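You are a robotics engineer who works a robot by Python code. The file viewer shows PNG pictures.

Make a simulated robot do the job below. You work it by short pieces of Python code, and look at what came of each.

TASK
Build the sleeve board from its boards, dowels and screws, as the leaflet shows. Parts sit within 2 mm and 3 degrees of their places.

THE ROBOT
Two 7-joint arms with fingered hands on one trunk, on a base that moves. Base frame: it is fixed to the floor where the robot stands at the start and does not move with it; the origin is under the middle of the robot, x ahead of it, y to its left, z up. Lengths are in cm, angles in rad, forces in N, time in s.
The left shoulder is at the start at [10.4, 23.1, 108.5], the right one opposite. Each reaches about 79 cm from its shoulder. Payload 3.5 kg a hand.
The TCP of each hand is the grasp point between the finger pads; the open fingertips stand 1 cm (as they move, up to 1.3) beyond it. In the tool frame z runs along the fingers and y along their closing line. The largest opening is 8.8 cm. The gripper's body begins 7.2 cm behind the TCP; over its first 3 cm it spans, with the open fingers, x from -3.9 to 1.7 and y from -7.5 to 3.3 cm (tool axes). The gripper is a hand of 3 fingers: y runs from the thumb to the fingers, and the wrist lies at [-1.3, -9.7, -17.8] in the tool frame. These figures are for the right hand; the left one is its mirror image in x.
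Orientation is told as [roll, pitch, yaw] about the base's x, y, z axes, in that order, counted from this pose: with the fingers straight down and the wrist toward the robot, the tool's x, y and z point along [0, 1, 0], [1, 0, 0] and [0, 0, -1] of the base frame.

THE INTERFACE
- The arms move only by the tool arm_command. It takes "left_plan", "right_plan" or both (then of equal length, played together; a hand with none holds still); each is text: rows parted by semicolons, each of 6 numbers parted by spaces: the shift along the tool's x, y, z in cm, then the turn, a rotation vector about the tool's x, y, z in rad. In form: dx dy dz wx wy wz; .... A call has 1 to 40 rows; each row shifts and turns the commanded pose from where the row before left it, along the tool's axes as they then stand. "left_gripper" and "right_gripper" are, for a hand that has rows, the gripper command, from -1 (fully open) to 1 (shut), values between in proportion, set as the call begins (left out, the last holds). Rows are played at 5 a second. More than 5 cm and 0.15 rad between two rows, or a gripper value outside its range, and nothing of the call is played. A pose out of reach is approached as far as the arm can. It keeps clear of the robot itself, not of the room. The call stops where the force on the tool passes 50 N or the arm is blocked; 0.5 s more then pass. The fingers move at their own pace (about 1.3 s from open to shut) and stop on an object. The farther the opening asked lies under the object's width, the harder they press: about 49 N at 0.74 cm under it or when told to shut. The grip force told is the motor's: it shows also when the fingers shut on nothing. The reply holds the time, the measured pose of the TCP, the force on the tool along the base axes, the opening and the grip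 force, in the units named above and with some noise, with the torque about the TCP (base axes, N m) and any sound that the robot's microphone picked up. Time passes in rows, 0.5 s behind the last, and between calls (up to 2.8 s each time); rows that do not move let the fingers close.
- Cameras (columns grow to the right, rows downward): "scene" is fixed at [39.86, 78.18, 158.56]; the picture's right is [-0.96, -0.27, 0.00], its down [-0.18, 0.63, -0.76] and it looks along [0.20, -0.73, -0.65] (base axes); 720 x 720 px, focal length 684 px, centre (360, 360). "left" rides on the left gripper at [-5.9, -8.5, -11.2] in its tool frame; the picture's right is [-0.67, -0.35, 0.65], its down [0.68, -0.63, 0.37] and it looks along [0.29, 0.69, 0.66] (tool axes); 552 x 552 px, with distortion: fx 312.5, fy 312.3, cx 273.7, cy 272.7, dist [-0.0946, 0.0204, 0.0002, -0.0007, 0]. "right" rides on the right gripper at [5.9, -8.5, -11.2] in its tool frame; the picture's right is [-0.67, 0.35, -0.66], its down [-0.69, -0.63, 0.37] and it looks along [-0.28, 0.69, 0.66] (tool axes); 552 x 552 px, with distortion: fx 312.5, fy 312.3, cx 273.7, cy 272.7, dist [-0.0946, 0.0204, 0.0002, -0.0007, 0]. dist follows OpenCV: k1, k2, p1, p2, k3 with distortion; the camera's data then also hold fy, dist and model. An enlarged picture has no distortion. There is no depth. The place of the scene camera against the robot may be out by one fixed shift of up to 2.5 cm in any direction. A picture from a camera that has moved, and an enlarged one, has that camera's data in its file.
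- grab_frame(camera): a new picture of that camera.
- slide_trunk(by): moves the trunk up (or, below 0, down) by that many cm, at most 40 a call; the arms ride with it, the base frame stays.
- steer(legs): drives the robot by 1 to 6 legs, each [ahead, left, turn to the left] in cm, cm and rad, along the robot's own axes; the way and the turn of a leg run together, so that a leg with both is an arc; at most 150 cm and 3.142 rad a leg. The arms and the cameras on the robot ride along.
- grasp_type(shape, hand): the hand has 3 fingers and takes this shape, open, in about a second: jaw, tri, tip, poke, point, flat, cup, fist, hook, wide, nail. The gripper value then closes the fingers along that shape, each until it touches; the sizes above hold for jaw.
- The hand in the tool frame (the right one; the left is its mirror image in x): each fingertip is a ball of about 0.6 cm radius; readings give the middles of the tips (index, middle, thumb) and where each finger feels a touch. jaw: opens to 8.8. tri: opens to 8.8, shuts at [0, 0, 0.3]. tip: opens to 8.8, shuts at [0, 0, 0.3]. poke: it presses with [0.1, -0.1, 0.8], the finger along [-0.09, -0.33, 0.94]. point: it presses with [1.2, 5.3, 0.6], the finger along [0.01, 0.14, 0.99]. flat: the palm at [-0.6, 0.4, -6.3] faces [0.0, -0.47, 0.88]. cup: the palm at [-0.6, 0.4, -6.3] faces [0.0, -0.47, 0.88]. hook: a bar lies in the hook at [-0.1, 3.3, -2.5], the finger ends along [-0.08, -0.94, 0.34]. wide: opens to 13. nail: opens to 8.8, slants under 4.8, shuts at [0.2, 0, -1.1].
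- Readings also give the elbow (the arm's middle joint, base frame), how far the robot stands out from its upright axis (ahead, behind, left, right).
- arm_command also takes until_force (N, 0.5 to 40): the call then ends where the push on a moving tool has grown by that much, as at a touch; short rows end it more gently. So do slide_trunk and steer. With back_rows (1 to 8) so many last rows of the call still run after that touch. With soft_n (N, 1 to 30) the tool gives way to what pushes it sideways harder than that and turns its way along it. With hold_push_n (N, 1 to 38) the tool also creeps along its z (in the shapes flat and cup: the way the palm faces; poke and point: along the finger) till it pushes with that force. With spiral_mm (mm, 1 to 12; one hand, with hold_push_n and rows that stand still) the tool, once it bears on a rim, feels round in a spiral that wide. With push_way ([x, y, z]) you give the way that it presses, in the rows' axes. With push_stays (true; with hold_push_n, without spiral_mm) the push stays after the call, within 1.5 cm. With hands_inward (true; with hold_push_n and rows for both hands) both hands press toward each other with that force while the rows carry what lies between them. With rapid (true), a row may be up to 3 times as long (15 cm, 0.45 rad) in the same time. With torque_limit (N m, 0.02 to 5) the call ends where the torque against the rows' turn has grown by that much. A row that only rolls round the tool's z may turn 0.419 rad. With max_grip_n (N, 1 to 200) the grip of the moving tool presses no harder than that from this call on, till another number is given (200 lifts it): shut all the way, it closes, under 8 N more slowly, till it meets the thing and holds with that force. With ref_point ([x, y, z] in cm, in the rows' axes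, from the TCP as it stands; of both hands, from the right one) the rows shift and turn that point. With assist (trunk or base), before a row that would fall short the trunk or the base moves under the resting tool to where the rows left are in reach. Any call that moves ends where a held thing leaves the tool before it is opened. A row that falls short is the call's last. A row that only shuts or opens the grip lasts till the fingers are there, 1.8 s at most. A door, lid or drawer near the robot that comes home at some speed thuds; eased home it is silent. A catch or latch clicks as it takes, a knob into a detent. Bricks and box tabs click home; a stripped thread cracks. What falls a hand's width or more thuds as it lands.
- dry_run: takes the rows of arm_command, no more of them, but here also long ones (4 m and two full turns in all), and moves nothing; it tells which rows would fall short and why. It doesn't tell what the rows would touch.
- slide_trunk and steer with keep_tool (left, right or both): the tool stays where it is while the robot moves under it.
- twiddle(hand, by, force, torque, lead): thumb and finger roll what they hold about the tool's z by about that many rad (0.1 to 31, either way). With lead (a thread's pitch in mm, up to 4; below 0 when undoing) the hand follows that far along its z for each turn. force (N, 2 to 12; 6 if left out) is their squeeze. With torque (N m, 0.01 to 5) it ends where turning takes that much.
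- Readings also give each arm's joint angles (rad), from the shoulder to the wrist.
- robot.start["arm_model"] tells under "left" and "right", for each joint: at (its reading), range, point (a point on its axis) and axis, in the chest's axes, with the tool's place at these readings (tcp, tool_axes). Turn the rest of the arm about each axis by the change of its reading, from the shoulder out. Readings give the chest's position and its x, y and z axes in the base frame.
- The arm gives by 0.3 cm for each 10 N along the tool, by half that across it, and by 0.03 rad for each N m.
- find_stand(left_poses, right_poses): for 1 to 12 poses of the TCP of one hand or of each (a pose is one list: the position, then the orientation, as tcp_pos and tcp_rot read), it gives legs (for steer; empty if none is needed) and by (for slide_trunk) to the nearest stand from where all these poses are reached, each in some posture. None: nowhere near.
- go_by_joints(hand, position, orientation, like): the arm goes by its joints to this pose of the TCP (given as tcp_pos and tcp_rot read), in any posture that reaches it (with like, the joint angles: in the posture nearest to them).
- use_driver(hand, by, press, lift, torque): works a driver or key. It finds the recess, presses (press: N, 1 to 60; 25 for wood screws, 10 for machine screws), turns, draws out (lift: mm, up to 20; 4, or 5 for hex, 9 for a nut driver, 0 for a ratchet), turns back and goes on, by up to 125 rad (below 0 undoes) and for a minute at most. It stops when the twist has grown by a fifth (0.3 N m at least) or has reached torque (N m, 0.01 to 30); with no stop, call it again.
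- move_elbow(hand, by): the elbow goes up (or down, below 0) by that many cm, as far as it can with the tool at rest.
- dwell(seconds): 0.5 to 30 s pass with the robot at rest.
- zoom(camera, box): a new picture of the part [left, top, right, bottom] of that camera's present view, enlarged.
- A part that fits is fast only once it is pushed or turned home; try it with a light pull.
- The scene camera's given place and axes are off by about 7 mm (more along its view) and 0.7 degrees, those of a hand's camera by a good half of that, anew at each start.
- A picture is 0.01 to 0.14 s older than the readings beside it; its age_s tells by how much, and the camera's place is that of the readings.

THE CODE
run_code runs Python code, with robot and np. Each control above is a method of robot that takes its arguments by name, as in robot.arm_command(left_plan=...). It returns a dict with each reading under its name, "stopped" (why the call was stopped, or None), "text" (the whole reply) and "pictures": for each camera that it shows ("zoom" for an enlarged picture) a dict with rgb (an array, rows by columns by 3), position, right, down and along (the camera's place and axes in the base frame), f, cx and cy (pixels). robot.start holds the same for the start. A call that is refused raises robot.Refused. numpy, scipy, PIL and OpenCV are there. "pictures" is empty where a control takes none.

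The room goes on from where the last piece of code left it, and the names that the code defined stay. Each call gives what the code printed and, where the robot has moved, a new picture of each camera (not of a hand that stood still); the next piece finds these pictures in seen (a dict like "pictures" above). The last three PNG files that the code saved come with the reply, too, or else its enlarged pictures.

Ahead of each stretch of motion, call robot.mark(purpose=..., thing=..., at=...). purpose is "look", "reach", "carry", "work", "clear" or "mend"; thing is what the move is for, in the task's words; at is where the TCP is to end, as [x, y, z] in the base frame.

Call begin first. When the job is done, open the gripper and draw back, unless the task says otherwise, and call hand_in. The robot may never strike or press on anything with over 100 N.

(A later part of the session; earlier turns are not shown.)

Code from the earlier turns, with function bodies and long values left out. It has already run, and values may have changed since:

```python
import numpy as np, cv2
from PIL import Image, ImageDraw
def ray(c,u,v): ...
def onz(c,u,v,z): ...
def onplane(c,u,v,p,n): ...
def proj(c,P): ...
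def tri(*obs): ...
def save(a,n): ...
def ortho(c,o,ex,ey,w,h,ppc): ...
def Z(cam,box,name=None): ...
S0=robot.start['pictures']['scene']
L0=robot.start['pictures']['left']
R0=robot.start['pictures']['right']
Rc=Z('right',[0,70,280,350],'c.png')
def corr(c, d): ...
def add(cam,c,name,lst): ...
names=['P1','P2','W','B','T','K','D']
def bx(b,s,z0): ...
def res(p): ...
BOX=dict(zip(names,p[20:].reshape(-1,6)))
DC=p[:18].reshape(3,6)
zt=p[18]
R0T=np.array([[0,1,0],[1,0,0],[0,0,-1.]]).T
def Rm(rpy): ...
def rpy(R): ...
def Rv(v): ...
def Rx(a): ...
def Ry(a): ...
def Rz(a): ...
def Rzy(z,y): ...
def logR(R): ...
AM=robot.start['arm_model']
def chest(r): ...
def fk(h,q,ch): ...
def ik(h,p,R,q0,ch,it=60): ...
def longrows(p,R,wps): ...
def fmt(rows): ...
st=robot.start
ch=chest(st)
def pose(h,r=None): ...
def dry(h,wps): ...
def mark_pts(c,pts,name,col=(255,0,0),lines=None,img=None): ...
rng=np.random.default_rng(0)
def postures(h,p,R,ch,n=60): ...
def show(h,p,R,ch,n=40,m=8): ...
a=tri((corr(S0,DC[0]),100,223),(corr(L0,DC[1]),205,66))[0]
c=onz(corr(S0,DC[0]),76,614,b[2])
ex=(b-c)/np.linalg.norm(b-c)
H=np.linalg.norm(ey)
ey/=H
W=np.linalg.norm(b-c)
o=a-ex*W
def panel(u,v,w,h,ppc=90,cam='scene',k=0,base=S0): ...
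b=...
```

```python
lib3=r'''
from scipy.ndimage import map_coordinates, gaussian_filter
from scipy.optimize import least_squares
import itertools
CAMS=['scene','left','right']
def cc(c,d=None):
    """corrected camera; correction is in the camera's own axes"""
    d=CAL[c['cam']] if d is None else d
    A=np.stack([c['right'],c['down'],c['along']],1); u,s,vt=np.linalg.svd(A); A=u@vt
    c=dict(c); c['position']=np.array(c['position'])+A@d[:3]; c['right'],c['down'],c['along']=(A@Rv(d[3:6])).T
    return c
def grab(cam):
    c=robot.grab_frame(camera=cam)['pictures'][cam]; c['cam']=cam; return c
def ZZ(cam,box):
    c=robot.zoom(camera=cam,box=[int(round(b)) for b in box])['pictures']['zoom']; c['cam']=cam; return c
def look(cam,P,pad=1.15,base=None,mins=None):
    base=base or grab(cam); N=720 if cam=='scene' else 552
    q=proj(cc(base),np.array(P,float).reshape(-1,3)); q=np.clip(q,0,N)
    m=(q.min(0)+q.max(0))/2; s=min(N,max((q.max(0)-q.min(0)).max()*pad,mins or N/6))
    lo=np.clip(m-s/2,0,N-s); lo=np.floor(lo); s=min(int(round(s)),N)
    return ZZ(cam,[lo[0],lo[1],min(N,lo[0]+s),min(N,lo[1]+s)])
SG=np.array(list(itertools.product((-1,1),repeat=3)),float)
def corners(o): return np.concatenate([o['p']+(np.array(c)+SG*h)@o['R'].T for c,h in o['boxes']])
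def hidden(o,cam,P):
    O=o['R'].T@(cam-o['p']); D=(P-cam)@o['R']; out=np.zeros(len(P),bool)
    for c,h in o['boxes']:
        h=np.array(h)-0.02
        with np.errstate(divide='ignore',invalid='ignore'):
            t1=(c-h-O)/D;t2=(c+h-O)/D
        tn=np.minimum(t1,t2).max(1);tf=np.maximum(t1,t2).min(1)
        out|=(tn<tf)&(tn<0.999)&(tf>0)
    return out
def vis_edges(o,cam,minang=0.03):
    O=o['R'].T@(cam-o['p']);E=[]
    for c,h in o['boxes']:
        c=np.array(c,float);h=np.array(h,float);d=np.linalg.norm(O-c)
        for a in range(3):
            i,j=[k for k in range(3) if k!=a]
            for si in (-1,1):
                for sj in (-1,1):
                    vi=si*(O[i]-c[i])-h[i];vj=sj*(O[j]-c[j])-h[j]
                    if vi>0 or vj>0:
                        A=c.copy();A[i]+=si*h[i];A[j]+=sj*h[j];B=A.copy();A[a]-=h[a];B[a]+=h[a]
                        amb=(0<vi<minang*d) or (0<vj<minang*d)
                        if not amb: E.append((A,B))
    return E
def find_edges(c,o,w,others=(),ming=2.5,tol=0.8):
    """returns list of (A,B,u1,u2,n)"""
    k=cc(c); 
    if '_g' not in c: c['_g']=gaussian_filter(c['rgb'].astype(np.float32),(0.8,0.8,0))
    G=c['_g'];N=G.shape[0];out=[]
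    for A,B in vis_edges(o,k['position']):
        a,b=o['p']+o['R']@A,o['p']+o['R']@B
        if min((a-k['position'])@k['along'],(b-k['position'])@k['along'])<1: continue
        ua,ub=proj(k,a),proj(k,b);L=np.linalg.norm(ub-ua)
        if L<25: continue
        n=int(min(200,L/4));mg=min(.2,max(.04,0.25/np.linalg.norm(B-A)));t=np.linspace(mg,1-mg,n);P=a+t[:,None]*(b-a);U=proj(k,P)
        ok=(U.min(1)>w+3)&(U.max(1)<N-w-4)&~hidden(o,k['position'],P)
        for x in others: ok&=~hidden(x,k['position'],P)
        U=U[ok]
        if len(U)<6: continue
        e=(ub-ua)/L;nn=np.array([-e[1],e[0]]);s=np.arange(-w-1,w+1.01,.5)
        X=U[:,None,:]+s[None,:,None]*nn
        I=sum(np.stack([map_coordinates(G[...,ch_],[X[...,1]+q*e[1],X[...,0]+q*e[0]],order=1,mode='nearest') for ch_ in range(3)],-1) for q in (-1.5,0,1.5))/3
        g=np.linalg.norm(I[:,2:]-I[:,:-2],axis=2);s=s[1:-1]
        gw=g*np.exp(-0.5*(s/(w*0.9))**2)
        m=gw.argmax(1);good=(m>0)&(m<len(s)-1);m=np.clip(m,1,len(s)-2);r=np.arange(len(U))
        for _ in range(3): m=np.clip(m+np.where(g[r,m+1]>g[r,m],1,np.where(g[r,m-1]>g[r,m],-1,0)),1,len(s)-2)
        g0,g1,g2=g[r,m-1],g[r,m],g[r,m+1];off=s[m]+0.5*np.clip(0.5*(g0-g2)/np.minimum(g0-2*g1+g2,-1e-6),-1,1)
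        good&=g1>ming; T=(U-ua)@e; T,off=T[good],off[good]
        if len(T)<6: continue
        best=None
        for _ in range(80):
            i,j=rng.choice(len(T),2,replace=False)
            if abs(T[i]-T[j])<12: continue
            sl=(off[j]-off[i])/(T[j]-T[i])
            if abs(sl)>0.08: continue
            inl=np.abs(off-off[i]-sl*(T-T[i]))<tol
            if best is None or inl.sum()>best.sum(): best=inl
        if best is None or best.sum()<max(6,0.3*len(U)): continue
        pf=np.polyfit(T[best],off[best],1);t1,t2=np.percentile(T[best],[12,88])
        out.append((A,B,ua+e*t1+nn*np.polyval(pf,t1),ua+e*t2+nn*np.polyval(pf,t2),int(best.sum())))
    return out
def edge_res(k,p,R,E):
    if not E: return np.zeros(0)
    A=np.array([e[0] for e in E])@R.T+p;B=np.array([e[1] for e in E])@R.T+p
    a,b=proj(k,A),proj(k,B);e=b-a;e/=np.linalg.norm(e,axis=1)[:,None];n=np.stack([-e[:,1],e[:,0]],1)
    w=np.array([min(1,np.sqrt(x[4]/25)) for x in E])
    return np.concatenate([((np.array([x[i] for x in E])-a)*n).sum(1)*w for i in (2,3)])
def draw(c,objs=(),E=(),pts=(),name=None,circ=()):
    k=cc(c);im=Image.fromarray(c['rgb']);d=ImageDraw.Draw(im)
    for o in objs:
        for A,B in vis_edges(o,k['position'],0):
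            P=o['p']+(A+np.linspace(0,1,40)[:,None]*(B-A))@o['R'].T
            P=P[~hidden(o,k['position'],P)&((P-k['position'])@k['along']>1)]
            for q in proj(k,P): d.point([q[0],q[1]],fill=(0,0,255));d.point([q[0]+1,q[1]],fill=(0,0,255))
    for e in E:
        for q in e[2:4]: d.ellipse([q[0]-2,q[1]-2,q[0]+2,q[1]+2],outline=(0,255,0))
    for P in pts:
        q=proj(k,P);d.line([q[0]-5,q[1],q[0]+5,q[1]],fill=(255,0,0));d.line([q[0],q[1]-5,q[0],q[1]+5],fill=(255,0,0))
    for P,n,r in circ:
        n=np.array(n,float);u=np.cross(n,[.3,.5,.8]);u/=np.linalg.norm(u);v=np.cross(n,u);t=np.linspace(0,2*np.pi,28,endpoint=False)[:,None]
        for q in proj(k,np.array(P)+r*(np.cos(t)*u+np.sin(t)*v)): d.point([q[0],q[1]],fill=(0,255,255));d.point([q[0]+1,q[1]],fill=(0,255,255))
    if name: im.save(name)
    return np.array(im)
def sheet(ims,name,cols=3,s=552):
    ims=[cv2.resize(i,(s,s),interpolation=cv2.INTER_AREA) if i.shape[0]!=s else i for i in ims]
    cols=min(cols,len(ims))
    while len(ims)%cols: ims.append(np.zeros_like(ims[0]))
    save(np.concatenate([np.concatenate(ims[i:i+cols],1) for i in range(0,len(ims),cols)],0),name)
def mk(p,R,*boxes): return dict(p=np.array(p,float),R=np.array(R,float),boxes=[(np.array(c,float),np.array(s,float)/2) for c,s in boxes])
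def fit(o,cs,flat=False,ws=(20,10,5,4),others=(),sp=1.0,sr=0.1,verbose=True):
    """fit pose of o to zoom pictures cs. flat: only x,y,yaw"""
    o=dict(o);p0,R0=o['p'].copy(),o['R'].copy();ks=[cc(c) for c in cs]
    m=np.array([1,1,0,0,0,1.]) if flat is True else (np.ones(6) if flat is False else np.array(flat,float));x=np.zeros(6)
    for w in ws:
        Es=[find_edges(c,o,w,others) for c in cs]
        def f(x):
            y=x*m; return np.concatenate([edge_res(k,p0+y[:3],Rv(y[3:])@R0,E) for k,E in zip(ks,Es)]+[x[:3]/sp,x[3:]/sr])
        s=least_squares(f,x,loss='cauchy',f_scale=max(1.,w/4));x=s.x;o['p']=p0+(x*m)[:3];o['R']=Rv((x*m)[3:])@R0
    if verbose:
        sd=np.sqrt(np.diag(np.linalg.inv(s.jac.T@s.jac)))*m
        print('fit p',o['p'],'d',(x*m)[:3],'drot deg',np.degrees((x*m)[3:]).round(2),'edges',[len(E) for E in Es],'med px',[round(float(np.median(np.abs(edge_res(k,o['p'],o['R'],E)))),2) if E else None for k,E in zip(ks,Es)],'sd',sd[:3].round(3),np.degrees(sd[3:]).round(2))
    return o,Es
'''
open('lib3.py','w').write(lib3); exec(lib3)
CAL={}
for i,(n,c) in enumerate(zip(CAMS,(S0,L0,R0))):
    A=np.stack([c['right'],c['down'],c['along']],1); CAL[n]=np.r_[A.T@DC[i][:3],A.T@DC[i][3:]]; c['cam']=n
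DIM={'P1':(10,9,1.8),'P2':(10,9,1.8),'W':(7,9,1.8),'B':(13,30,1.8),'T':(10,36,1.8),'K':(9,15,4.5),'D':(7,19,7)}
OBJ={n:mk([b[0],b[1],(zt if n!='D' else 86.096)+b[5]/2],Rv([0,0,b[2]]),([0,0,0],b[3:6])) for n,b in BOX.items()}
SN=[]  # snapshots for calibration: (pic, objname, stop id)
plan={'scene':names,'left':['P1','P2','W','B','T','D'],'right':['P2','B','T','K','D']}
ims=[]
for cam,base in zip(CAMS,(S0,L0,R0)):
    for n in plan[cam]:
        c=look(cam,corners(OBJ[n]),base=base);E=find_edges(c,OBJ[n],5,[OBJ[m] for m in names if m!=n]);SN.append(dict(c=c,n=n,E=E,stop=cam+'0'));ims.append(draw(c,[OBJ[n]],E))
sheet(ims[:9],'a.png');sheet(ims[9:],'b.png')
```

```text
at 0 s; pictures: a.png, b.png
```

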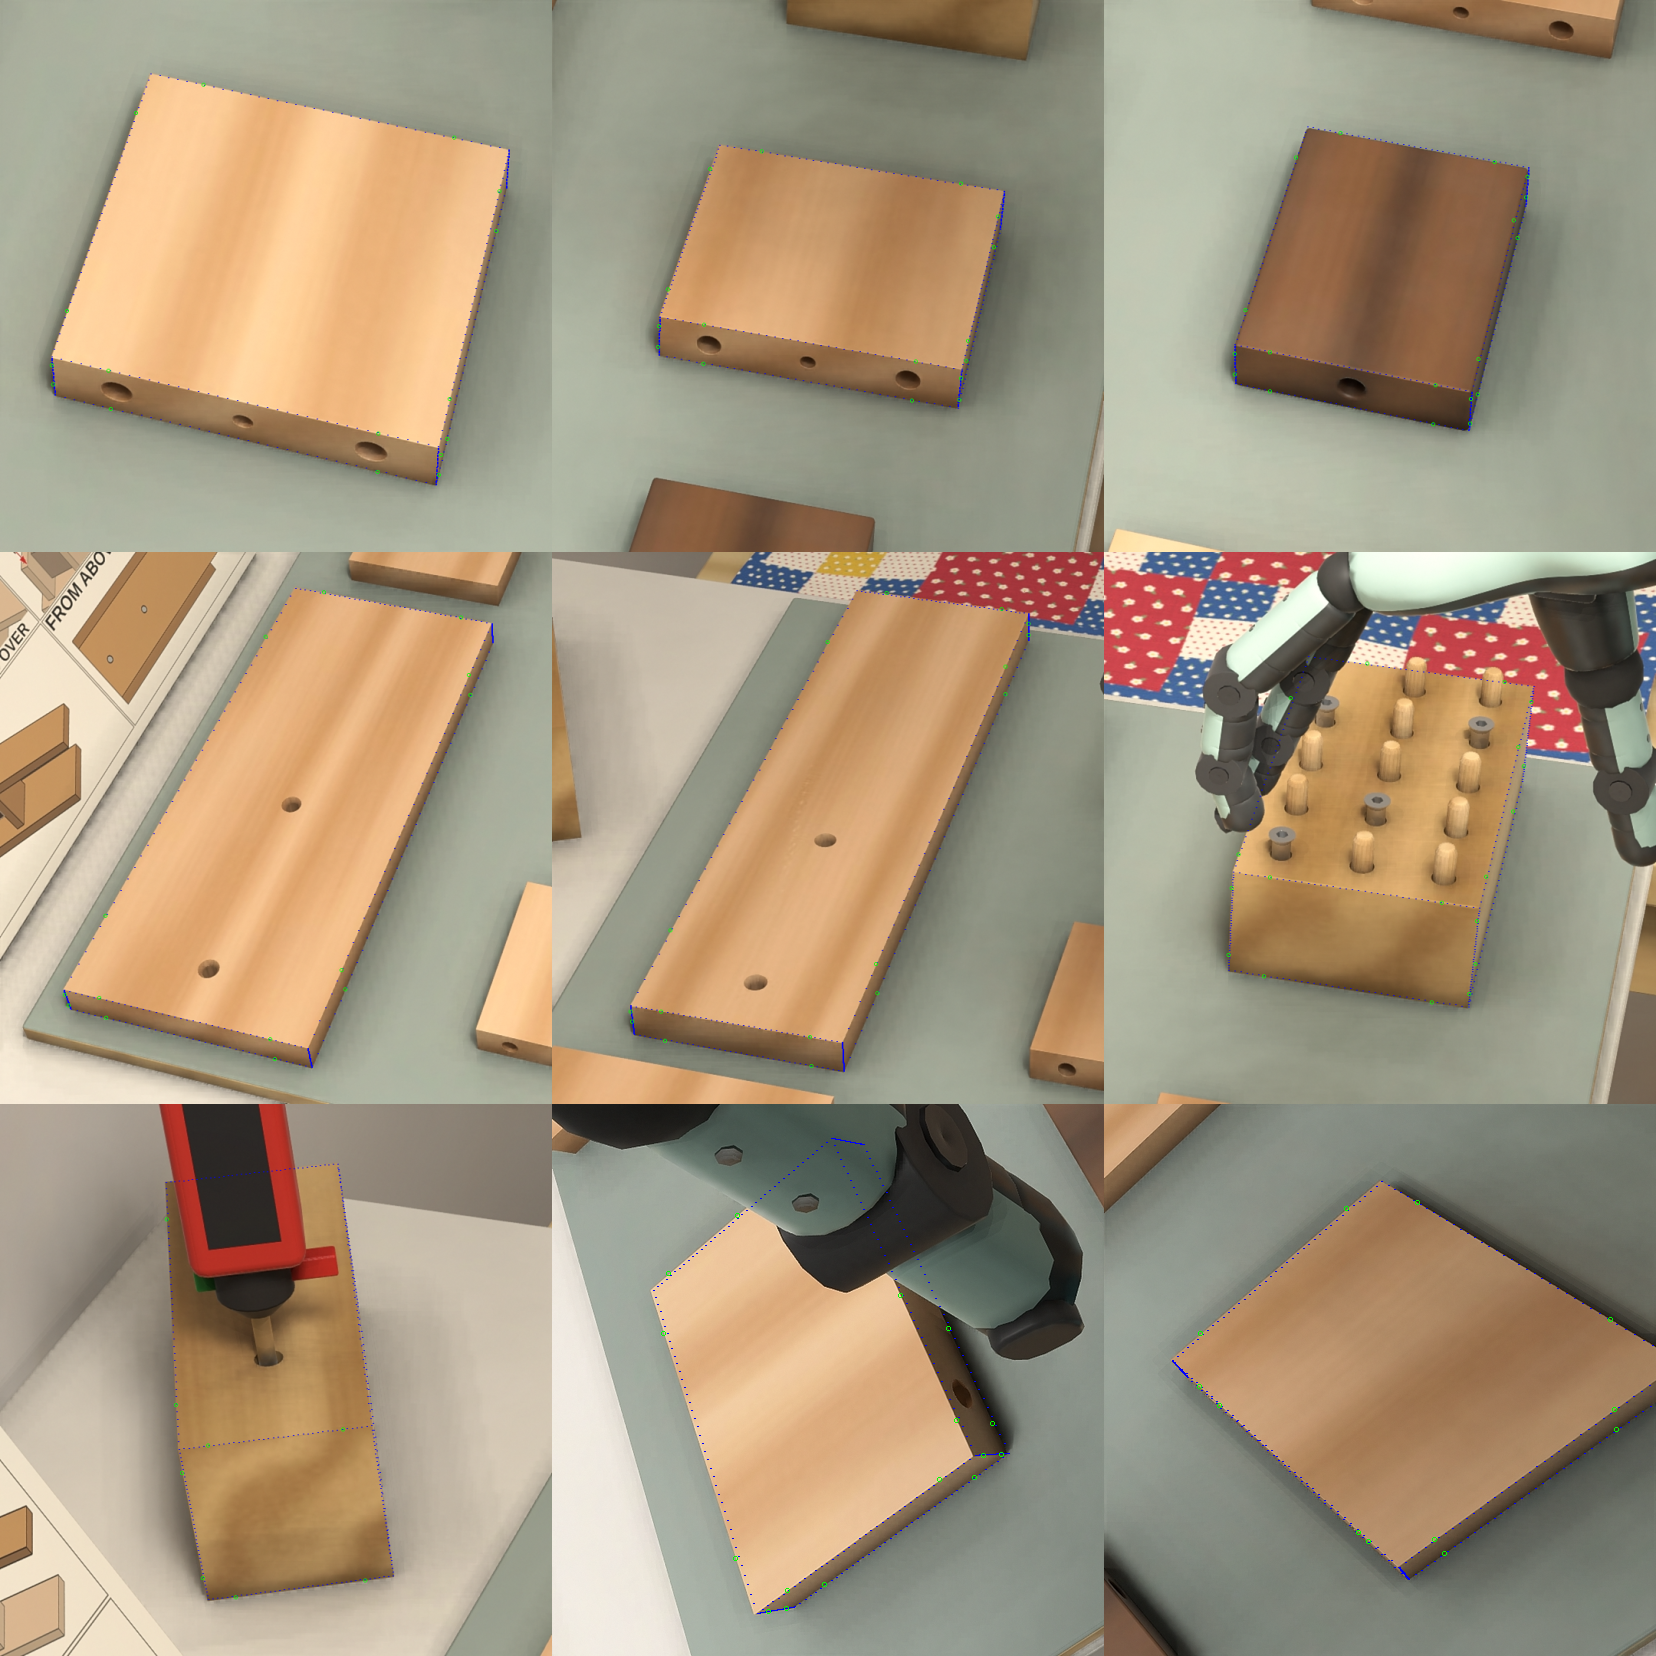

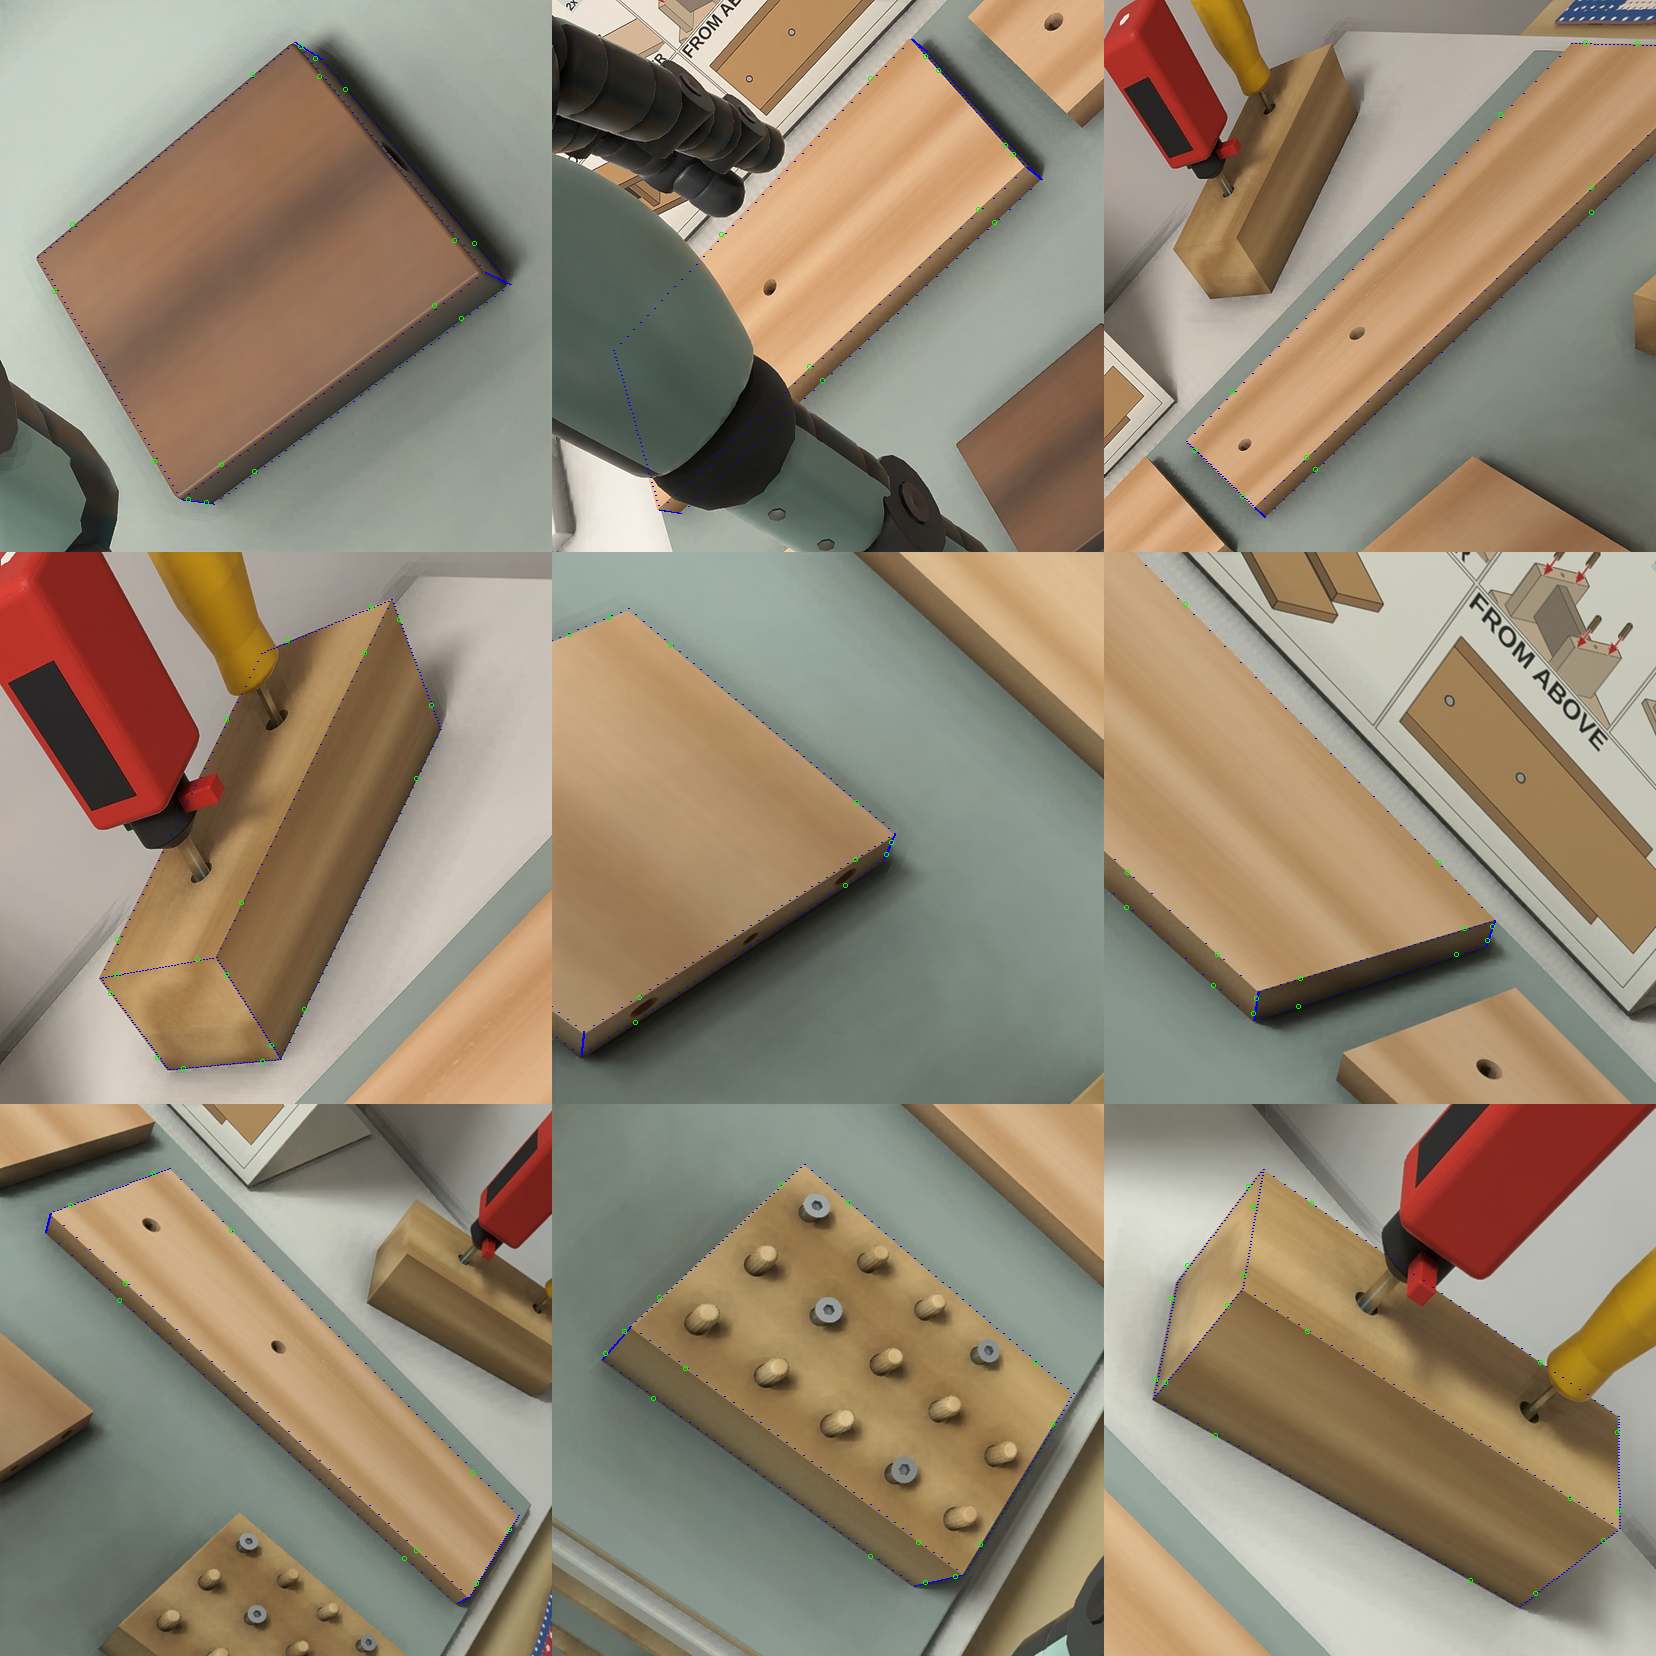

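```python
lib4=r'''
def cc(c,d=None,e=None):
    d=CAL[c['cam']] if d is None else d
    A=np.stack([c['right'],c['down'],c['along']],1); u,s,vt=np.linalg.svd(A); A=u@vt
    c=dict(c); dd=d[:6] if e is None else d[:6]+e
    c['position']=np.array(c['position'])+A@dd[:3]; c['right'],c['down'],c['along']=(A@Rv(dd[3:6])).T
    if len(d)>6:
        c['f']=c['f']*(1+d[6])
        if 'fy' in c: c['fy']=c['fy']*(1+d[6])
    return c
def BA(freedim=0.0,sf=0.003,verbose=True,extra=None):
    """STAT: name-> obj (flat on mat unless 'free'); SN snapshots"""
    global zt
    ns=sorted({s['n'] for s in SN});stops=sorted({s['stop'] for s in SN if s['c']['cam']!='scene'})
    x0=np.r_[np.concatenate([CAL[c] for c in CAMS]),zt,np.zeros(9*len(ns)+6*len(stops))]
    def un(x):
        cal=dict(zip(CAMS,x[:21].reshape(3,7)));O={}
        for n,v in zip(ns,x[22:22+9*len(ns)].reshape(-1,9)):
            o=STAT[n];h=o['boxes'][0][1];sc=1+v[6:]/(2*h)
            if o.get('free'): p=o['p']+v[:3];R=Rv(v[3:6])@o['R']
            else:
                R=Rv([0,0,v[5]])@o['R'];p=o['p']+v[:3]
                if n!='D': p[2]=x[21]+o.get('up',0)-min(((c*sc+SG*hh*sc)@R.T)[:,2].min() for c,hh in o['boxes'])
            O[n]=(p,R,sc,v)
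        return cal,O,dict(zip(stops,x[22+9*len(ns):].reshape(-1,6)))
    def f(x,parts=False):
        cal,O,es=un(x);r=[]
        for s in SN:
            p,R,sc,v=O[s['n']];k=cc(s['c'],cal[s['c']['cam']],es.get(s['stop']))
            r.append(edge_res(k,p,R*sc,s['E'])/0.5)
        if parts: return r
        pr=[cal['scene'][:3]/1.5,cal['scene'][3:6]/0.008,[cal['scene'][6]/sf]]
        for h in CAMS[1:]: pr+=[cal[h][:3]/0.3,cal[h][3:6]/0.006,[cal[h][6]/sf]]
        for e in es.values(): pr+=[e[:3]/0.025,e[3:]/0.001]
        for n in ns:
            v=O[n][3];pr+=[v[:6]/5,v[6:]/(0.1 if n in 'DW' or n[0]=='W' else max(freedim,1e-3))]
        if extra: pr.append(extra(x))
        r=np.concatenate(r);r=np.sign(r)*np.sqrt(4*np.log1p(r*r/4))
        return np.concatenate([r]+pr)
    s=least_squares(f,x0,x_scale='jac',max_nfev=25);cal,O,es=un(s.x)
    sd=np.sqrt(np.diag(np.linalg.inv(s.jac.T@s.jac)))
    if verbose:
        for i,c in enumerate(CAMS): print(c,cal[c][:3],(cal[c][3:]*1000).round(1),'sd',sd[7*i:7*i+3],(sd[7*i+3:7*i+7]*1000).round(1))
        print('zt',s.x[21].round(3),sd[21].round(3),'med px',np.median(np.abs(np.concatenate(f(s.x,True))))*.5,'cost',s.cost)
        for n in ns: print(n,O[n][0],np.degrees(logR(O[n][1])).round(2),STAT[n]['boxes'][0][1]*2*O[n][2])
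        if es: print('stop errs',np.abs(np.array(list(es.values()))).max(0))
    CAL.update(cal);zt=s.x[21]
    for n in ns: STAT[n]['p'],STAT[n]['R']=O[n][0],O[n][1]
    return O
'''
open('lib4.py','w').write(lib4); exec(lib4)
for c in CAMS: CAL[c]=np.r_[CAL[c][:6],0]
STAT={n:mk(OBJ[n]['p'],OBJ[n]['R'],([0,0,0],DIM[n])) for n in names}
for s in SN:
    sc=np.array(DIM[s['n']])/(2*OBJ[s['n']]['boxes'][0][1]); s['E']=[(e[0]*sc,e[1]*sc)+e[2:] for e in s['E']]
O=BA(0.05,0.0005)
O=BA(0.0,0.005)
```

```text
scene [ 0.556 -0.161 -1.176] [ 5.5  3.5 11.3 -0. ] sd [0.354 0.233 0.245] [0.6 2.8 2.4 0.5]
left [-0.048  0.154 -0.364] [-5.7  0.6  1.3 -0. ] sd [0.212 0.212 0.212] [2.6 1.8 2.6 0.5]
right [-0.    -0.095  0.431] [-4.4 -2.2 -1.6  0.1] sd [0.212 0.213 0.213] [2.6 1.8 2.6 0.5]
zt 86.941 0.215 med px 0.09252226718120937 cost 72.7246544720664
B [70.089 25.996 87.837] [0.  0.  0.4] [13.005 29.994  1.792]
D [ 90.337 -13.574  89.225] [ 0.    0.   26.73] [ 6.992 18.998  6.997]
K [ 51.408 -20.142  89.229] [0.   0.   0.44] [ 9.007 15.021  4.575]
P1 [51.022 33.367 87.828] [0.   0.   0.41] [9.984 8.984 1.774]
P2 [51.248  1.365 87.828] [0.   0.   0.43] [9.981 8.991 1.773]
T [ 69.518 -10.298  87.841] [0.   0.   0.56] [10.003 36.007  1.8  ]
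W [51.137 17.374 87.823] [0.  0.  0.4] [6.937 8.943 1.764]
stop errs [0.    0.001 0.003 0.    0.    0.   ]
scene [ 0.488 -0.221 -1.563] [ 4.5  3.5 11.7  3.2] sd [0.356 0.227 0.26 ] [0.5 2.8 2.4 1.5]
left [-0.069  0.132 -0.335] [-6.2  0.2  2.1  0.3] sd [0.212 0.212 0.215] [2.6 1.8 2.6 1.2]
right [-0.011 -0.054  0.419] [-3.  -3.2 -0.4  2.8] sd [0.212 0.213 0.217] [2.6 1.8 2.6 2. ]
zt 86.894 0.213 med px 0.1885205810825063 cost 101.27644243313868
B [70.17  26.062 87.794] [0.   0.   0.35] [13.  30.   1.8]
D [ 90.384 -13.53   89.173] [ 0.    0.   26.68] [ 6.995 18.974  6.999]
K [ 51.467 -20.109  89.144] [0.   0.   0.41] [ 9.  15.   4.5]
P1 [51.081 33.445 87.794] [0.   0.   0.39] [10.   9.   1.8]
P2 [51.295  1.415 87.794] [0.  0.  0.4] [10.   9.   1.8]
T [ 69.571 -10.245  87.794] [0.   0.   0.52] [10.  36.   1.8]
W [51.193 17.431 87.781] [0.   0.   0.39] [6.943 8.948 1.775]
stop errs [0.    0.001 0.003 0.    0.    0.   ]
at 0 s; pictures: none, as the robot has not moved
```

```python
sc=np.array([1,1,4.6/4.5])
for s in SN:
    if s['n']=='K': s['E']=[(e[0]*sc,e[1]*sc)+e[2:] for e in s['E']]
STAT['K']['boxes'][0]=(np.zeros(3),np.array([4.5,7.5,2.3]))
O=BA(0.03,0.0005)
lib5=r'''
LOG=[]
def upd(r,quiet=False):
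    global st
    st={**st,**{k:v for k,v in r.items() if k not in('pictures',)}};LOG.append({k:v for k,v in r.items() if k!='pictures'})
    for k,c in r.get('pictures',{}).items(): c['cam']=k
    if not quiet: rep()
    return r
def rep(hs=('left','right')):
    print('t',st['clock'],'stopped:',st.get('stopped'))
    for h in hs:
        print(' ',h,st[h+'_tcp_pos'],np.degrees(st[h+'_tcp_rot']).round(1),'F',st[h+'_contact_force'],'M',st[h+'_ft_torque'],'w',st[h+'_grip_width'],'gf',st[h+'_gripper_force'],'elb',st[h+'_elbow'],'q',np.round(st[h+'_joint angles'],2))
    known=('clock','left_','right_','trunk travel','robot x','stands out','chest')
    for l in st['text'].split('\n'):
        if not l.startswith(known) or 'touch' in l or 'feel' in l: print('  |',l)
def poses(p,R,wps,v=4.0,w=0.125,n=None,smooth=1):
    """wps: (pos,R[,v]) ; returns list of poses per row"""
    P=[np.array(p,float)];Q=[R];T=[0]
    for wp in wps:
        q=P[-1] if wp[0] is None else np.array(wp[0],float);S=Q[-1] if wp[1] is None else wp[1];vv=wp[2] if len(wp)>2 else v
        T.append(T[-1]+max(np.linalg.norm(q-P[-1])/vv,np.linalg.norm(logR(Q[-1].T@S))/w,1e-3));P.append(q);Q.append(S)
    m=max(1,int(np.ceil(T[-1]-1e-6)))
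    if n: m=max(m,n-2*smooth)
    out=[]
    for t in np.linspace(0,T[-1],m+1):
        i=min(len(T)-2,max(0,np.searchsorted(T,t)-1));a=(t-T[i])/(T[i+1]-T[i])
        out.append((P[i]+a*(P[i+1]-P[i]),Q[i]@Rv(a*logR(Q[i].T@Q[i+1]))))
    for _ in range(smooth):
        e=[out[0]]*2+out+[out[-1]]*2
        out=[((e[i-1][0]+2*e[i][0]+e[i+1][0])/4,e[i][1]@Rv((logR(e[i][1].T@e[i-1][1])+logR(e[i][1].T@e[i+1][1]))/4)) for i in range(1,len(e)-1)]
    return out[1:]
def plan(left=None,right=None,still=0,sync=True,**k):
    W={h:x for h,x in (('left',left),('right',right)) if x is not None}
    PS={h:poses(*pose(h),x,**k) for h,x in W.items()};n=max(len(x) for x in PS.values())
    for h in W:
        if len(PS[h])<n: PS[h]=poses(*pose(h),W[h],n=n,**k) if sync else PS[h]+[PS[h][-1]]*(n-len(PS[h]))
    return {h:longrows(*pose(h),PS[h]+[PS[h][-1]]*still) for h in W}
def gv(w,full=8.8): return float(np.clip(1-2*w/full,-1,1))
def go(left=None,right=None,lg=None,rg=None,still=0,v=4.0,w=0.125,smooth=1,sync=True,quiet=False,**kw):
    rows=plan(left,right,still=still,v=v,w=w,smooth=smooth,sync=sync);n=len(next(iter(rows.values())))
    for i in range(0,n,40):
        a={h+'_plan':fmt(x[i:i+40]) for h,x in rows.items()}
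        if lg is not None and i==0: a['left_gripper']=lg
        if rg is not None and i==0: a['right_gripper']=rg
        r=upd(robot.arm_command(**a,**kw),True)
        if r['stopped']: break
    if not quiet: print('rows',n);rep(tuple(rows))
    return r
def grip(h,g,n=1,**kw):
    r=upd(robot.arm_command(**{h+'_plan':fmt([np.zeros(6)]*n),h+'_gripper':g},**kw),True);rep((h,));print('  tips',st[h+'_fingertips']);return r
def dry2(left=None,right=None):
    a={h+'_plan':fmt(longrows(*pose(h),[(w[0],w[1]) for w in x])) for h,x in (('left',left),('right',right)) if x is not None}
    try: return robot.dry_run(**a)['text']
    except robot.Refused as e: return 'REFUSED '+str(e)
def sim(h,wps,q=None,p0=None,ch=None,every=4):
    ch=ch or chest(st);q=np.array(st[h+'_joint angles']) if q is None else q;rg=np.array(AM[h]['range']);mid=rg.mean(1)
    p0=p0 or fk(h,q,ch)[:2];PS=poses(*p0,wps,smooth=0)
    for i,(p,R) in enumerate(PS):
        q,e,pts=ik(h,p,R,q,ch)
        if i%every==0 or i==len(PS)-1: print(i,np.round(p,1),'q',np.round(q,2),'elb',np.round(pts[3]),'wr',np.round(pts[5]),'err %.3f'%e)
    return q
def M(purpose,thing,at): robot.mark(purpose=purpose,thing=thing,at=[round(float(x),1) for x in at])
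'''
open('lib5.py','w').write(lib5); exec(lib5)
Wp=STAT['W']['p']; Rg=Rz(0.4)@Rx(-25)@R0T; pg=np.array([Wp[0],Wp[1]+0.4,zt+1.35])
Rf=Rz(-90)@Rx(90)@Rx(-25)@R0T
wl=[(pg-Rg[:,2]*7,Rg),(pg,Rg),(pg+[0,0,5],Rg),([55,14,zt+8],Rf),([55,14,zt+4.5],Rf)]
print(dry2(left=wl)); sim('left',wl)
wr=[([48.4,-14.1,99],R0T),([48.4,-14.1,92.8],R0T),([48.4,-14.1,101],R0T),([55,14,102],Rz(30)@R0T),([55,14,97],Rz(30)@R0T)]
print(dry2(right=wr)); sim('right',wr)
```

```text
scene [ 0.54  -0.173 -1.208] [ 5.4  3.5 11.3 -0. ] sd [0.353 0.23  0.238] [0.6 2.8 2.4 0.5]
left [-0.049  0.15  -0.366] [-5.7  0.5  1.4 -0. ] sd [0.212 0.212 0.212] [2.6 1.8 2.6 0.5]
right [-0.005 -0.098  0.436] [-4.4 -2.1 -1.6  0.1] sd [0.212 0.213 0.213] [2.6 1.8 2.6 0.5]
zt 86.937 0.213 med px 0.09803375703415496 cost 72.50221496779274
B [70.101 26.005 87.834] [0.  0.  0.4] [13.007 30.001  1.793]
D [ 90.352 -13.571  89.221] [ 0.    0.   26.73] [ 6.994 19.     6.999]
K [ 51.413 -20.135  89.23 ] [0.   0.   0.43] [ 9.007 15.014  4.586]
P1 [51.029 33.377 87.826] [0.   0.   0.41] [9.988 8.986 1.777]
P2 [51.255  1.368 87.826] [0.   0.   0.43] [9.984 8.99  1.777]
T [ 69.529 -10.294  87.838] [0.   0.   0.56] [10.005 36.007  1.802]
W [51.144 17.38  87.82 ] [0.  0.  0.4] [6.938 8.945 1.766]
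stop errs [0.    0.001 0.003 0.    0.    0.   ]
every row is in reach
left fingertips at the last pose, as now bent (base frame): [[54.8, 9.1, 91.1], [55.5, 9.0, 92.4], [54.9, 19.0, 91.6]]
0 [ 46.2  14.6 110.6] q [ 2.08  1.34 -1.09  2.14  2.18 -1.9   1.95] elb [ 29.  44. 121.] wr [ 36.  17. 128.] err 0.000
4 [50.5 19.9 96.7] q [ 1.41  1.58 -0.97  2.23  1.63 -1.12  1.6 ] elb [ 23.  51. 112.] wr [ 41.  28. 113.] err 0.000
8 [51.2 17.7 93.3] q [ 1.35  1.49 -1.01  2.23  1.45 -1.06  1.67] elb [ 25.  50. 110.] wr [ 41.  26. 109.] err 0.000
12 [52.1 16.8 93.7] q [ 1.36  1.44 -1.01  2.28  1.22 -1.08  1.4 ] elb [ 26.  49. 109.] wr [ 40.  24. 108.] err 0.000
16 [53.  16.  94.1] q [ 1.35  1.41 -1.04  2.32  0.99 -1.03  1.08] elb [ 27.  49. 109.] wr [ 39.  23. 107.] err 0.000
20 [53.9 15.1 94.5] q [ 1.34  1.4  -1.09  2.34  0.76 -0.89  0.7 ] elb [ 27.  49. 108.] wr [ 39.  23. 106.] err 0.000
24 [54.8 14.2 94.8] q [ 1.36  1.41 -1.17  2.32  0.55 -0.68  0.29] elb [ 27.  49. 108.] wr [ 39.  23. 104.] err 0.000
26 [55.  14.  91.4] q [ 1.25  1.37 -1.19  2.28  0.36 -0.61  0.21] elb [ 27.  49. 106.] wr [ 39.  24. 100.] err 0.000
right hand would fall short: row 4 (row 4: the arm would meet the other arm; short by 2.0 cm and 0.035 rad; another posture of the arm reaches the last pose; with assist the robot looks for a place from which the rows are in reach)
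right fingertips at the last pose, as now bent (base frame): [[58.8, 16.8, 97.0], [59.6, 15.7, 96.9], [50.5, 11.4, 97.1]]
0 [ 43.1 -18.7 114.9] q [ 2.23  1.46 -1.12  2.13 -2.11  2.04 -2.62] elb [ 25. -46. 123.] wr [ 33. -20. 133.] err 0.000
4 [ 47.8 -14.6 100.8] q [ 1.93  1.29 -1.23  2.26 -2.37  1.78 -2.26] elb [ 31. -44. 117.] wr [ 38. -16. 119.] err 0.000
8 [ 48.4 -14.1 100.1] q [ 1.92  1.27 -1.25  2.24 -2.39  1.77 -2.24] elb [ 31. -43. 117.] wr [ 39. -15. 118.] err 0.000
12 [ 51.7   0.1 101.5] q [ 2.    0.84 -1.26  1.89 -2.37  1.69 -2.38] elb [ 38. -32. 117.] wr [ 43.  -4. 119.] err 0.000
16 [ 55.   14.  100.9] q [ 2.04  0.41 -1.25  1.36 -2.29  1.5  -2.64] elb [ 40. -19. 115.] wr [ 47.   8. 119.] err 0.000
17 [55. 14. 97.] q [ 1.97  0.4  -1.28  1.4  -2.35  1.45 -2.58] elb [ 40. -20. 113.] wr [ 47.   8. 115.] err 0.000
at 0 s; pictures: scene
```

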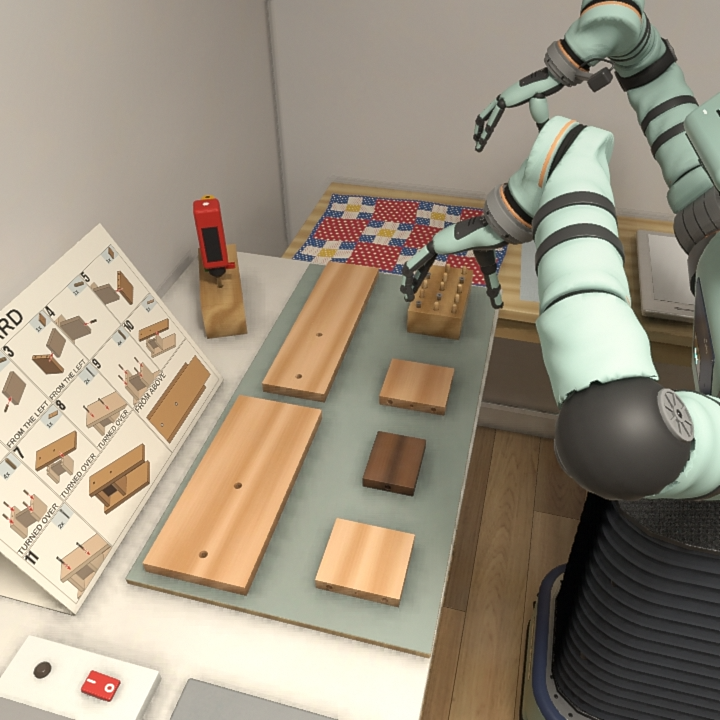

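```python
Wp=STAT['W']['p']; pg=np.array([Wp[0],Wp[1]+0.4,zt+1.35])
K=STAT['K']
def slot(i,j): return K['p']+K['R']@np.array([3.0*i,3.0*j,2.3])
print(slot(-1,2),slot(0,2))
M('reach','dark web board and first dowel',pg)
RD=Rz(20)@R0T
d1=slot(-1,2)+[0,0,1.4]
r=go(left=[(pg-Rg[:,2]*9,Rg),(pg-Rg[:,2]*4,Rg,2.5)],right=[(d1+[0,0,9],RD),(d1+[0,0,4],RD,2.5)],rg=0.5)
print(r['text'])
```

```text
[ 48.369 -14.158  91.53 ] [ 51.369 -14.135  91.53 ]
rows 10
t 3.1 stopped: None
  left [50.96, 19.39, 92.21] [-25.    0.    0.6] F [0.2, -0.3, 0.1] M [-0.02, -0.01, -0.01] w 8.73 gf 0.1 elb [23.33, 50.75, 110.52] q [ 1.31  1.55 -1.02  2.24  1.43 -0.98  1.65]
  right [48.27, -14.22, 97.15] [-0.1  0.1 19.7] F [-0.3, 0.2, -0.6] M [-0.02, 0.05, -0.04] w 2.13 gf 0.1 elb [29.62, -45.76, 114.35] q [ 1.75  1.35 -1.17  2.28 -2.28  1.46 -2.48]
  | left joints allow a turn about the tool's z of: [0.349, -1.222]
  | right joints allow a turn about the tool's z of: [6.109, -0.349]
clock: 3.1
left_tcp_pos: [50.96, 19.39, 92.21]
left_tcp_rot: [-0.437, 0.0, 0.011]
left_contact_force: [0.2, -0.3, 0.1]
left_ft_torque: [-0.02, -0.01, -0.01]
left_grip_width: 8.73
left_gripper_force: 0.1
left_shape: jaw
left_fingertips: [[-0.47, 4.87, 0.18], [0.87, 4.95, 0.28], [-0.03, -4.99, 0.09]]
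left_joint angles: [1.309, 1.553, -1.019, 2.244, 1.433, -0.979, 1.646]
left_elbow: [23.33, 50.75, 110.52]
right_tcp_pos: [48.27, -14.22, 97.15]
right_tcp_rot: [-0.001, 0.001, 0.343]
right_contact_force: [-0.3, 0.2, -0.6]
right_ft_torque: [-0.02, 0.05, -0.04]
right_grip_width: 2.13
right_gripper_force: 0.1
right_shape: jaw
right_fingertips: [[0.49, 1.71, 0.3], [-0.89, 1.69, 0.31], [-0.06, -1.71, 0.29]]
right_joint angles: [1.749, 1.349, -1.173, 2.278, -2.278, 1.464, -2.477]
right_elbow: [29.62, -45.76, 114.35]
left joints allow a turn about the tool's z of: [0.349, -1.222]
right joints allow a turn about the tool's z of: [6.109, -0.349]
trunk travel left (down, up): [-15.0, 30.5]
robot x, y, heading: [0.19, -0.13, -0.002]
stands out: [57.3, 23.4, 57.5, 52.2]
chest position: [4.61, -0.05, 106.69]
chest axes: [[0.9694, -0.0001, -0.2454], [0.0, 1.0, -0.0003], [0.2454, 0.0003, 0.9694]]
at 3 s; pictures: scene, right, left
```

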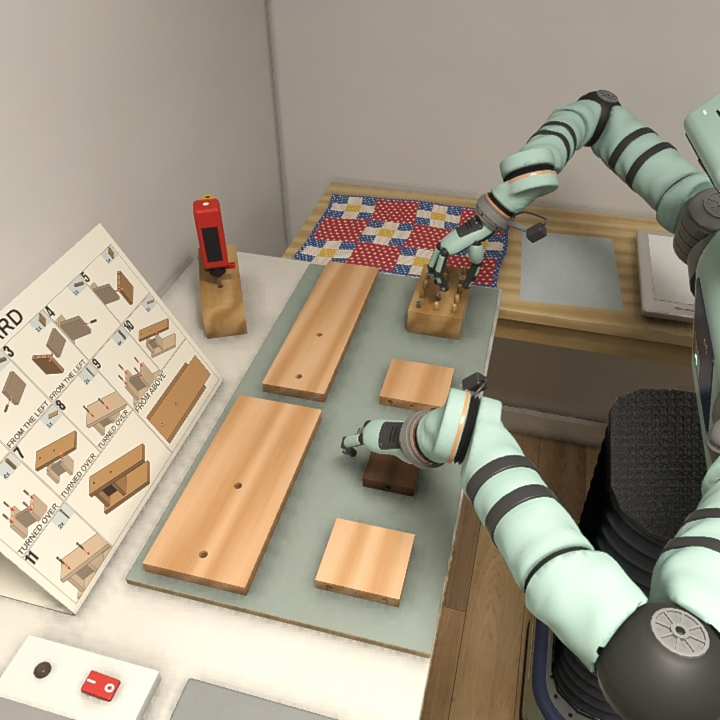

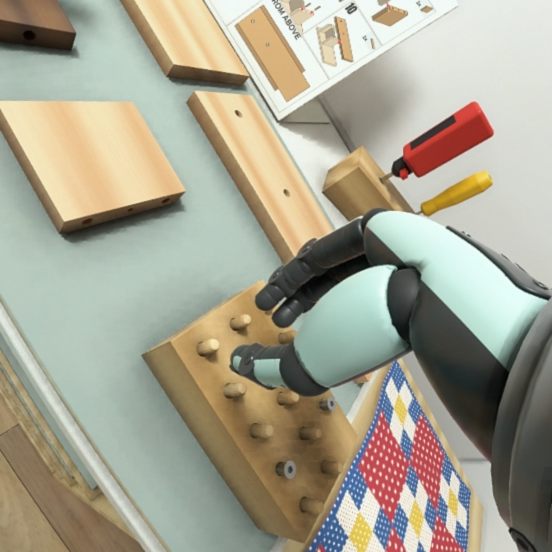

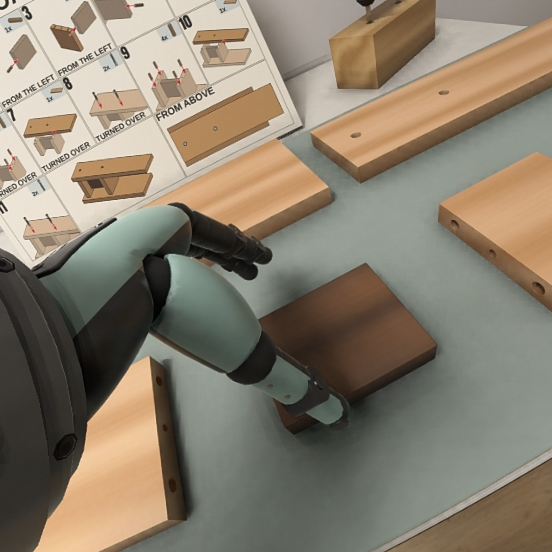

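```python
for i in range(3):
    g=robot.grab_frame(camera='left'); print(g.keys() if i==0 else '',g['text'],g['pictures']['left']['position'],g['pictures']['left']['along'])
print(r['pictures']['left']['position'],seen['left']['position'],seen['left']['along'])
def tool_from_cam(c):
    h=c['cam'];c0=robot.start['pictures'][h];p0,Q0=pose(h,robot.start)
    def ax(c):
        A=np.stack([c['right'],c['down'],c['along']],1); u,s,vt=np.linalg.svd(A); return u@vt
    Q=ax(c)@ax(c0).T@Q0; return c['position']-Q@(Q0.T@(c0['position']-p0)),Q
for h in ('left','right'):
    c=grab(h);P,Q=tool_from_cam(c);print(h,P,np.degrees(rpy(Q)),st[h+'_tcp_pos'], 'camoff',pose(h)[1].T@(c['position']-pose(h)[0]),pose(h,robot.start)[1].T@(robot.start['pictures'][h]['position']-pose(h,robot.start)[0]))
def snap(cam,ns,stop,w=8,others=None):
    base=grab(cam);ims=[]
    for n in ns:
        c=look(cam,corners(STAT[n]),base=base);oth=[STAT[m] for m in (others or ns) if m!=n]
        o,Es=fit(STAT[n],[c],ws=(20,10,5),others=oth,sp=0.3,sr=0.01,verbose=False)
        SN.append(dict(c=c,n=n,E=Es[0],stop=stop));ims.append(draw(c,[STAT[n]],Es[0]))
    return ims
ims=snap('left',['W','P1','P2','T','B','D'],'l1')+snap('right',['P2','T','K','D','B'],'r1')
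sheet(ims,'a.png',4,420)
O=BA(0.03,0.0005)
```

```text
dict_keys(['stopped', 'text', 'taken', 'pictures']) taken [ 42.48  18.73 104.81] [ 0.697 -0.016 -0.717]
 taken [ 42.48  18.73 104.81] [ 0.697 -0.016 -0.717]
 taken [ 42.48  18.73 104.81] [ 0.697 -0.016 -0.717]
Traceback (most recent call last):
  File "code17", line 4, in <module>
    print(r['pictures']['left']['position'],seen['left']['position'],seen['left']['along'])
          ~~~~~~~~~~~~~^^^^^^^^
KeyError: 'left'
at 3 s; pictures: none, as the robot has not moved
```

```python
print(seen['left']['position'],seen['left']['along'])
def tool_from_cam(c):
    h=c['cam'];c0=robot.start['pictures'][h];p0,Q0=pose(h,robot.start)
    def ax(c):
        A=np.stack([c['right'],c['down'],c['along']],1); u,s,vt=np.linalg.svd(A); return u@vt
    Q=ax(c)@ax(c0).T@Q0; return c['position']-Q@(Q0.T@(c0['position']-p0)),Q
for h in ('left','right'):
    c=grab(h);P,Q=tool_from_cam(c);print(h,P,np.degrees(rpy(Q)),st[h+'_tcp_pos'], 'camoff',pose(h)[1].T@(c['position']-pose(h)[0]),pose(h,robot.start)[1].T@(robot.start['pictures'][h]['position']-pose(h,robot.start)[0]))
def snap(cam,ns,stop,w=8,others=None):
    base=grab(cam);ims=[]
    for n in ns:
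        c=look(cam,corners(STAT[n]),base=base);oth=[STAT[m] for m in (others or ns) if m!=n]
        o,Es=fit(STAT[n],[c],ws=(20,10,5),others=oth,sp=0.3,sr=0.01,verbose=False)
        SN.append(dict(c=c,n=n,E=Es[0],stop=stop));ims.append(draw(c,[STAT[n]],Es[0]))
    return ims
ims=snap('left',['W','P1','P2','T','B','D'],'l1')+snap('right',['P2','T','K','D','B'],'r1')
sheet(ims,'a.png',4,420)
O=BA(0.03,0.0005)
```

```text
[ 42.48  18.73 104.81] [ 0.697 -0.016 -0.717]
left [51.089 19.416 92.103] [-25.154  -0.278   0.367] [50.96, 19.39, 92.21] camoff [ -5.846  -8.487 -11.176] [ -5.99   -8.551 -11.271]
right [ 48.241 -13.999  97.164] [ 0.07   0.119 19.792] [48.27, -14.22, 97.15] camoff [  5.915  -8.577 -11.327] [  5.743  -8.623 -11.291]
scene [ 1.166 -0.048 -1.5  ] [5.6 1.6 9.6 0. ] sd [0.206 0.108 0.134] [0.5 1.7 1.4 0.5]
left [-0.019  0.517 -0.762] [-9.2 -1.3 -1.4  0.1] sd [0.087 0.095 0.112] [1.2 1.4 1.6 0.5]
right [-0.14   0.097  0.053] [-3.3 -2.5 -3.2  0. ] sd [0.1   0.088 0.103] [1.6 1.1 1.6 0.5]
zt 87.061 0.097 med px 0.11187323687376302 cost 164.30283452008214
B [69.543 26.209 87.96 ] [0.   0.   0.55] [13.009 29.995  1.799]
D [ 89.881 -13.301  89.353] [ 0.    0.   26.88] [ 6.999 18.989  6.994]
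K [ 50.979 -19.978  89.353] [0.   0.   0.57] [ 9.004 15.007  4.584]
P1 [50.457 33.531 87.95 ] [0.   0.   0.55] [9.986 8.983 1.778]
P2 [50.764  1.527 87.949] [0.   0.   0.56] [9.981 8.992 1.777]
T [ 69.064 -10.086  87.963] [0.   0.   0.71] [10.007 36.003  1.804]
W [50.615 17.535 87.944] [0.   0.   0.52] [6.926 8.941 1.766]
stop errs [0.009 0.016 0.018 0.002 0.001 0.001]
at 3 s; pictures: a.png
```

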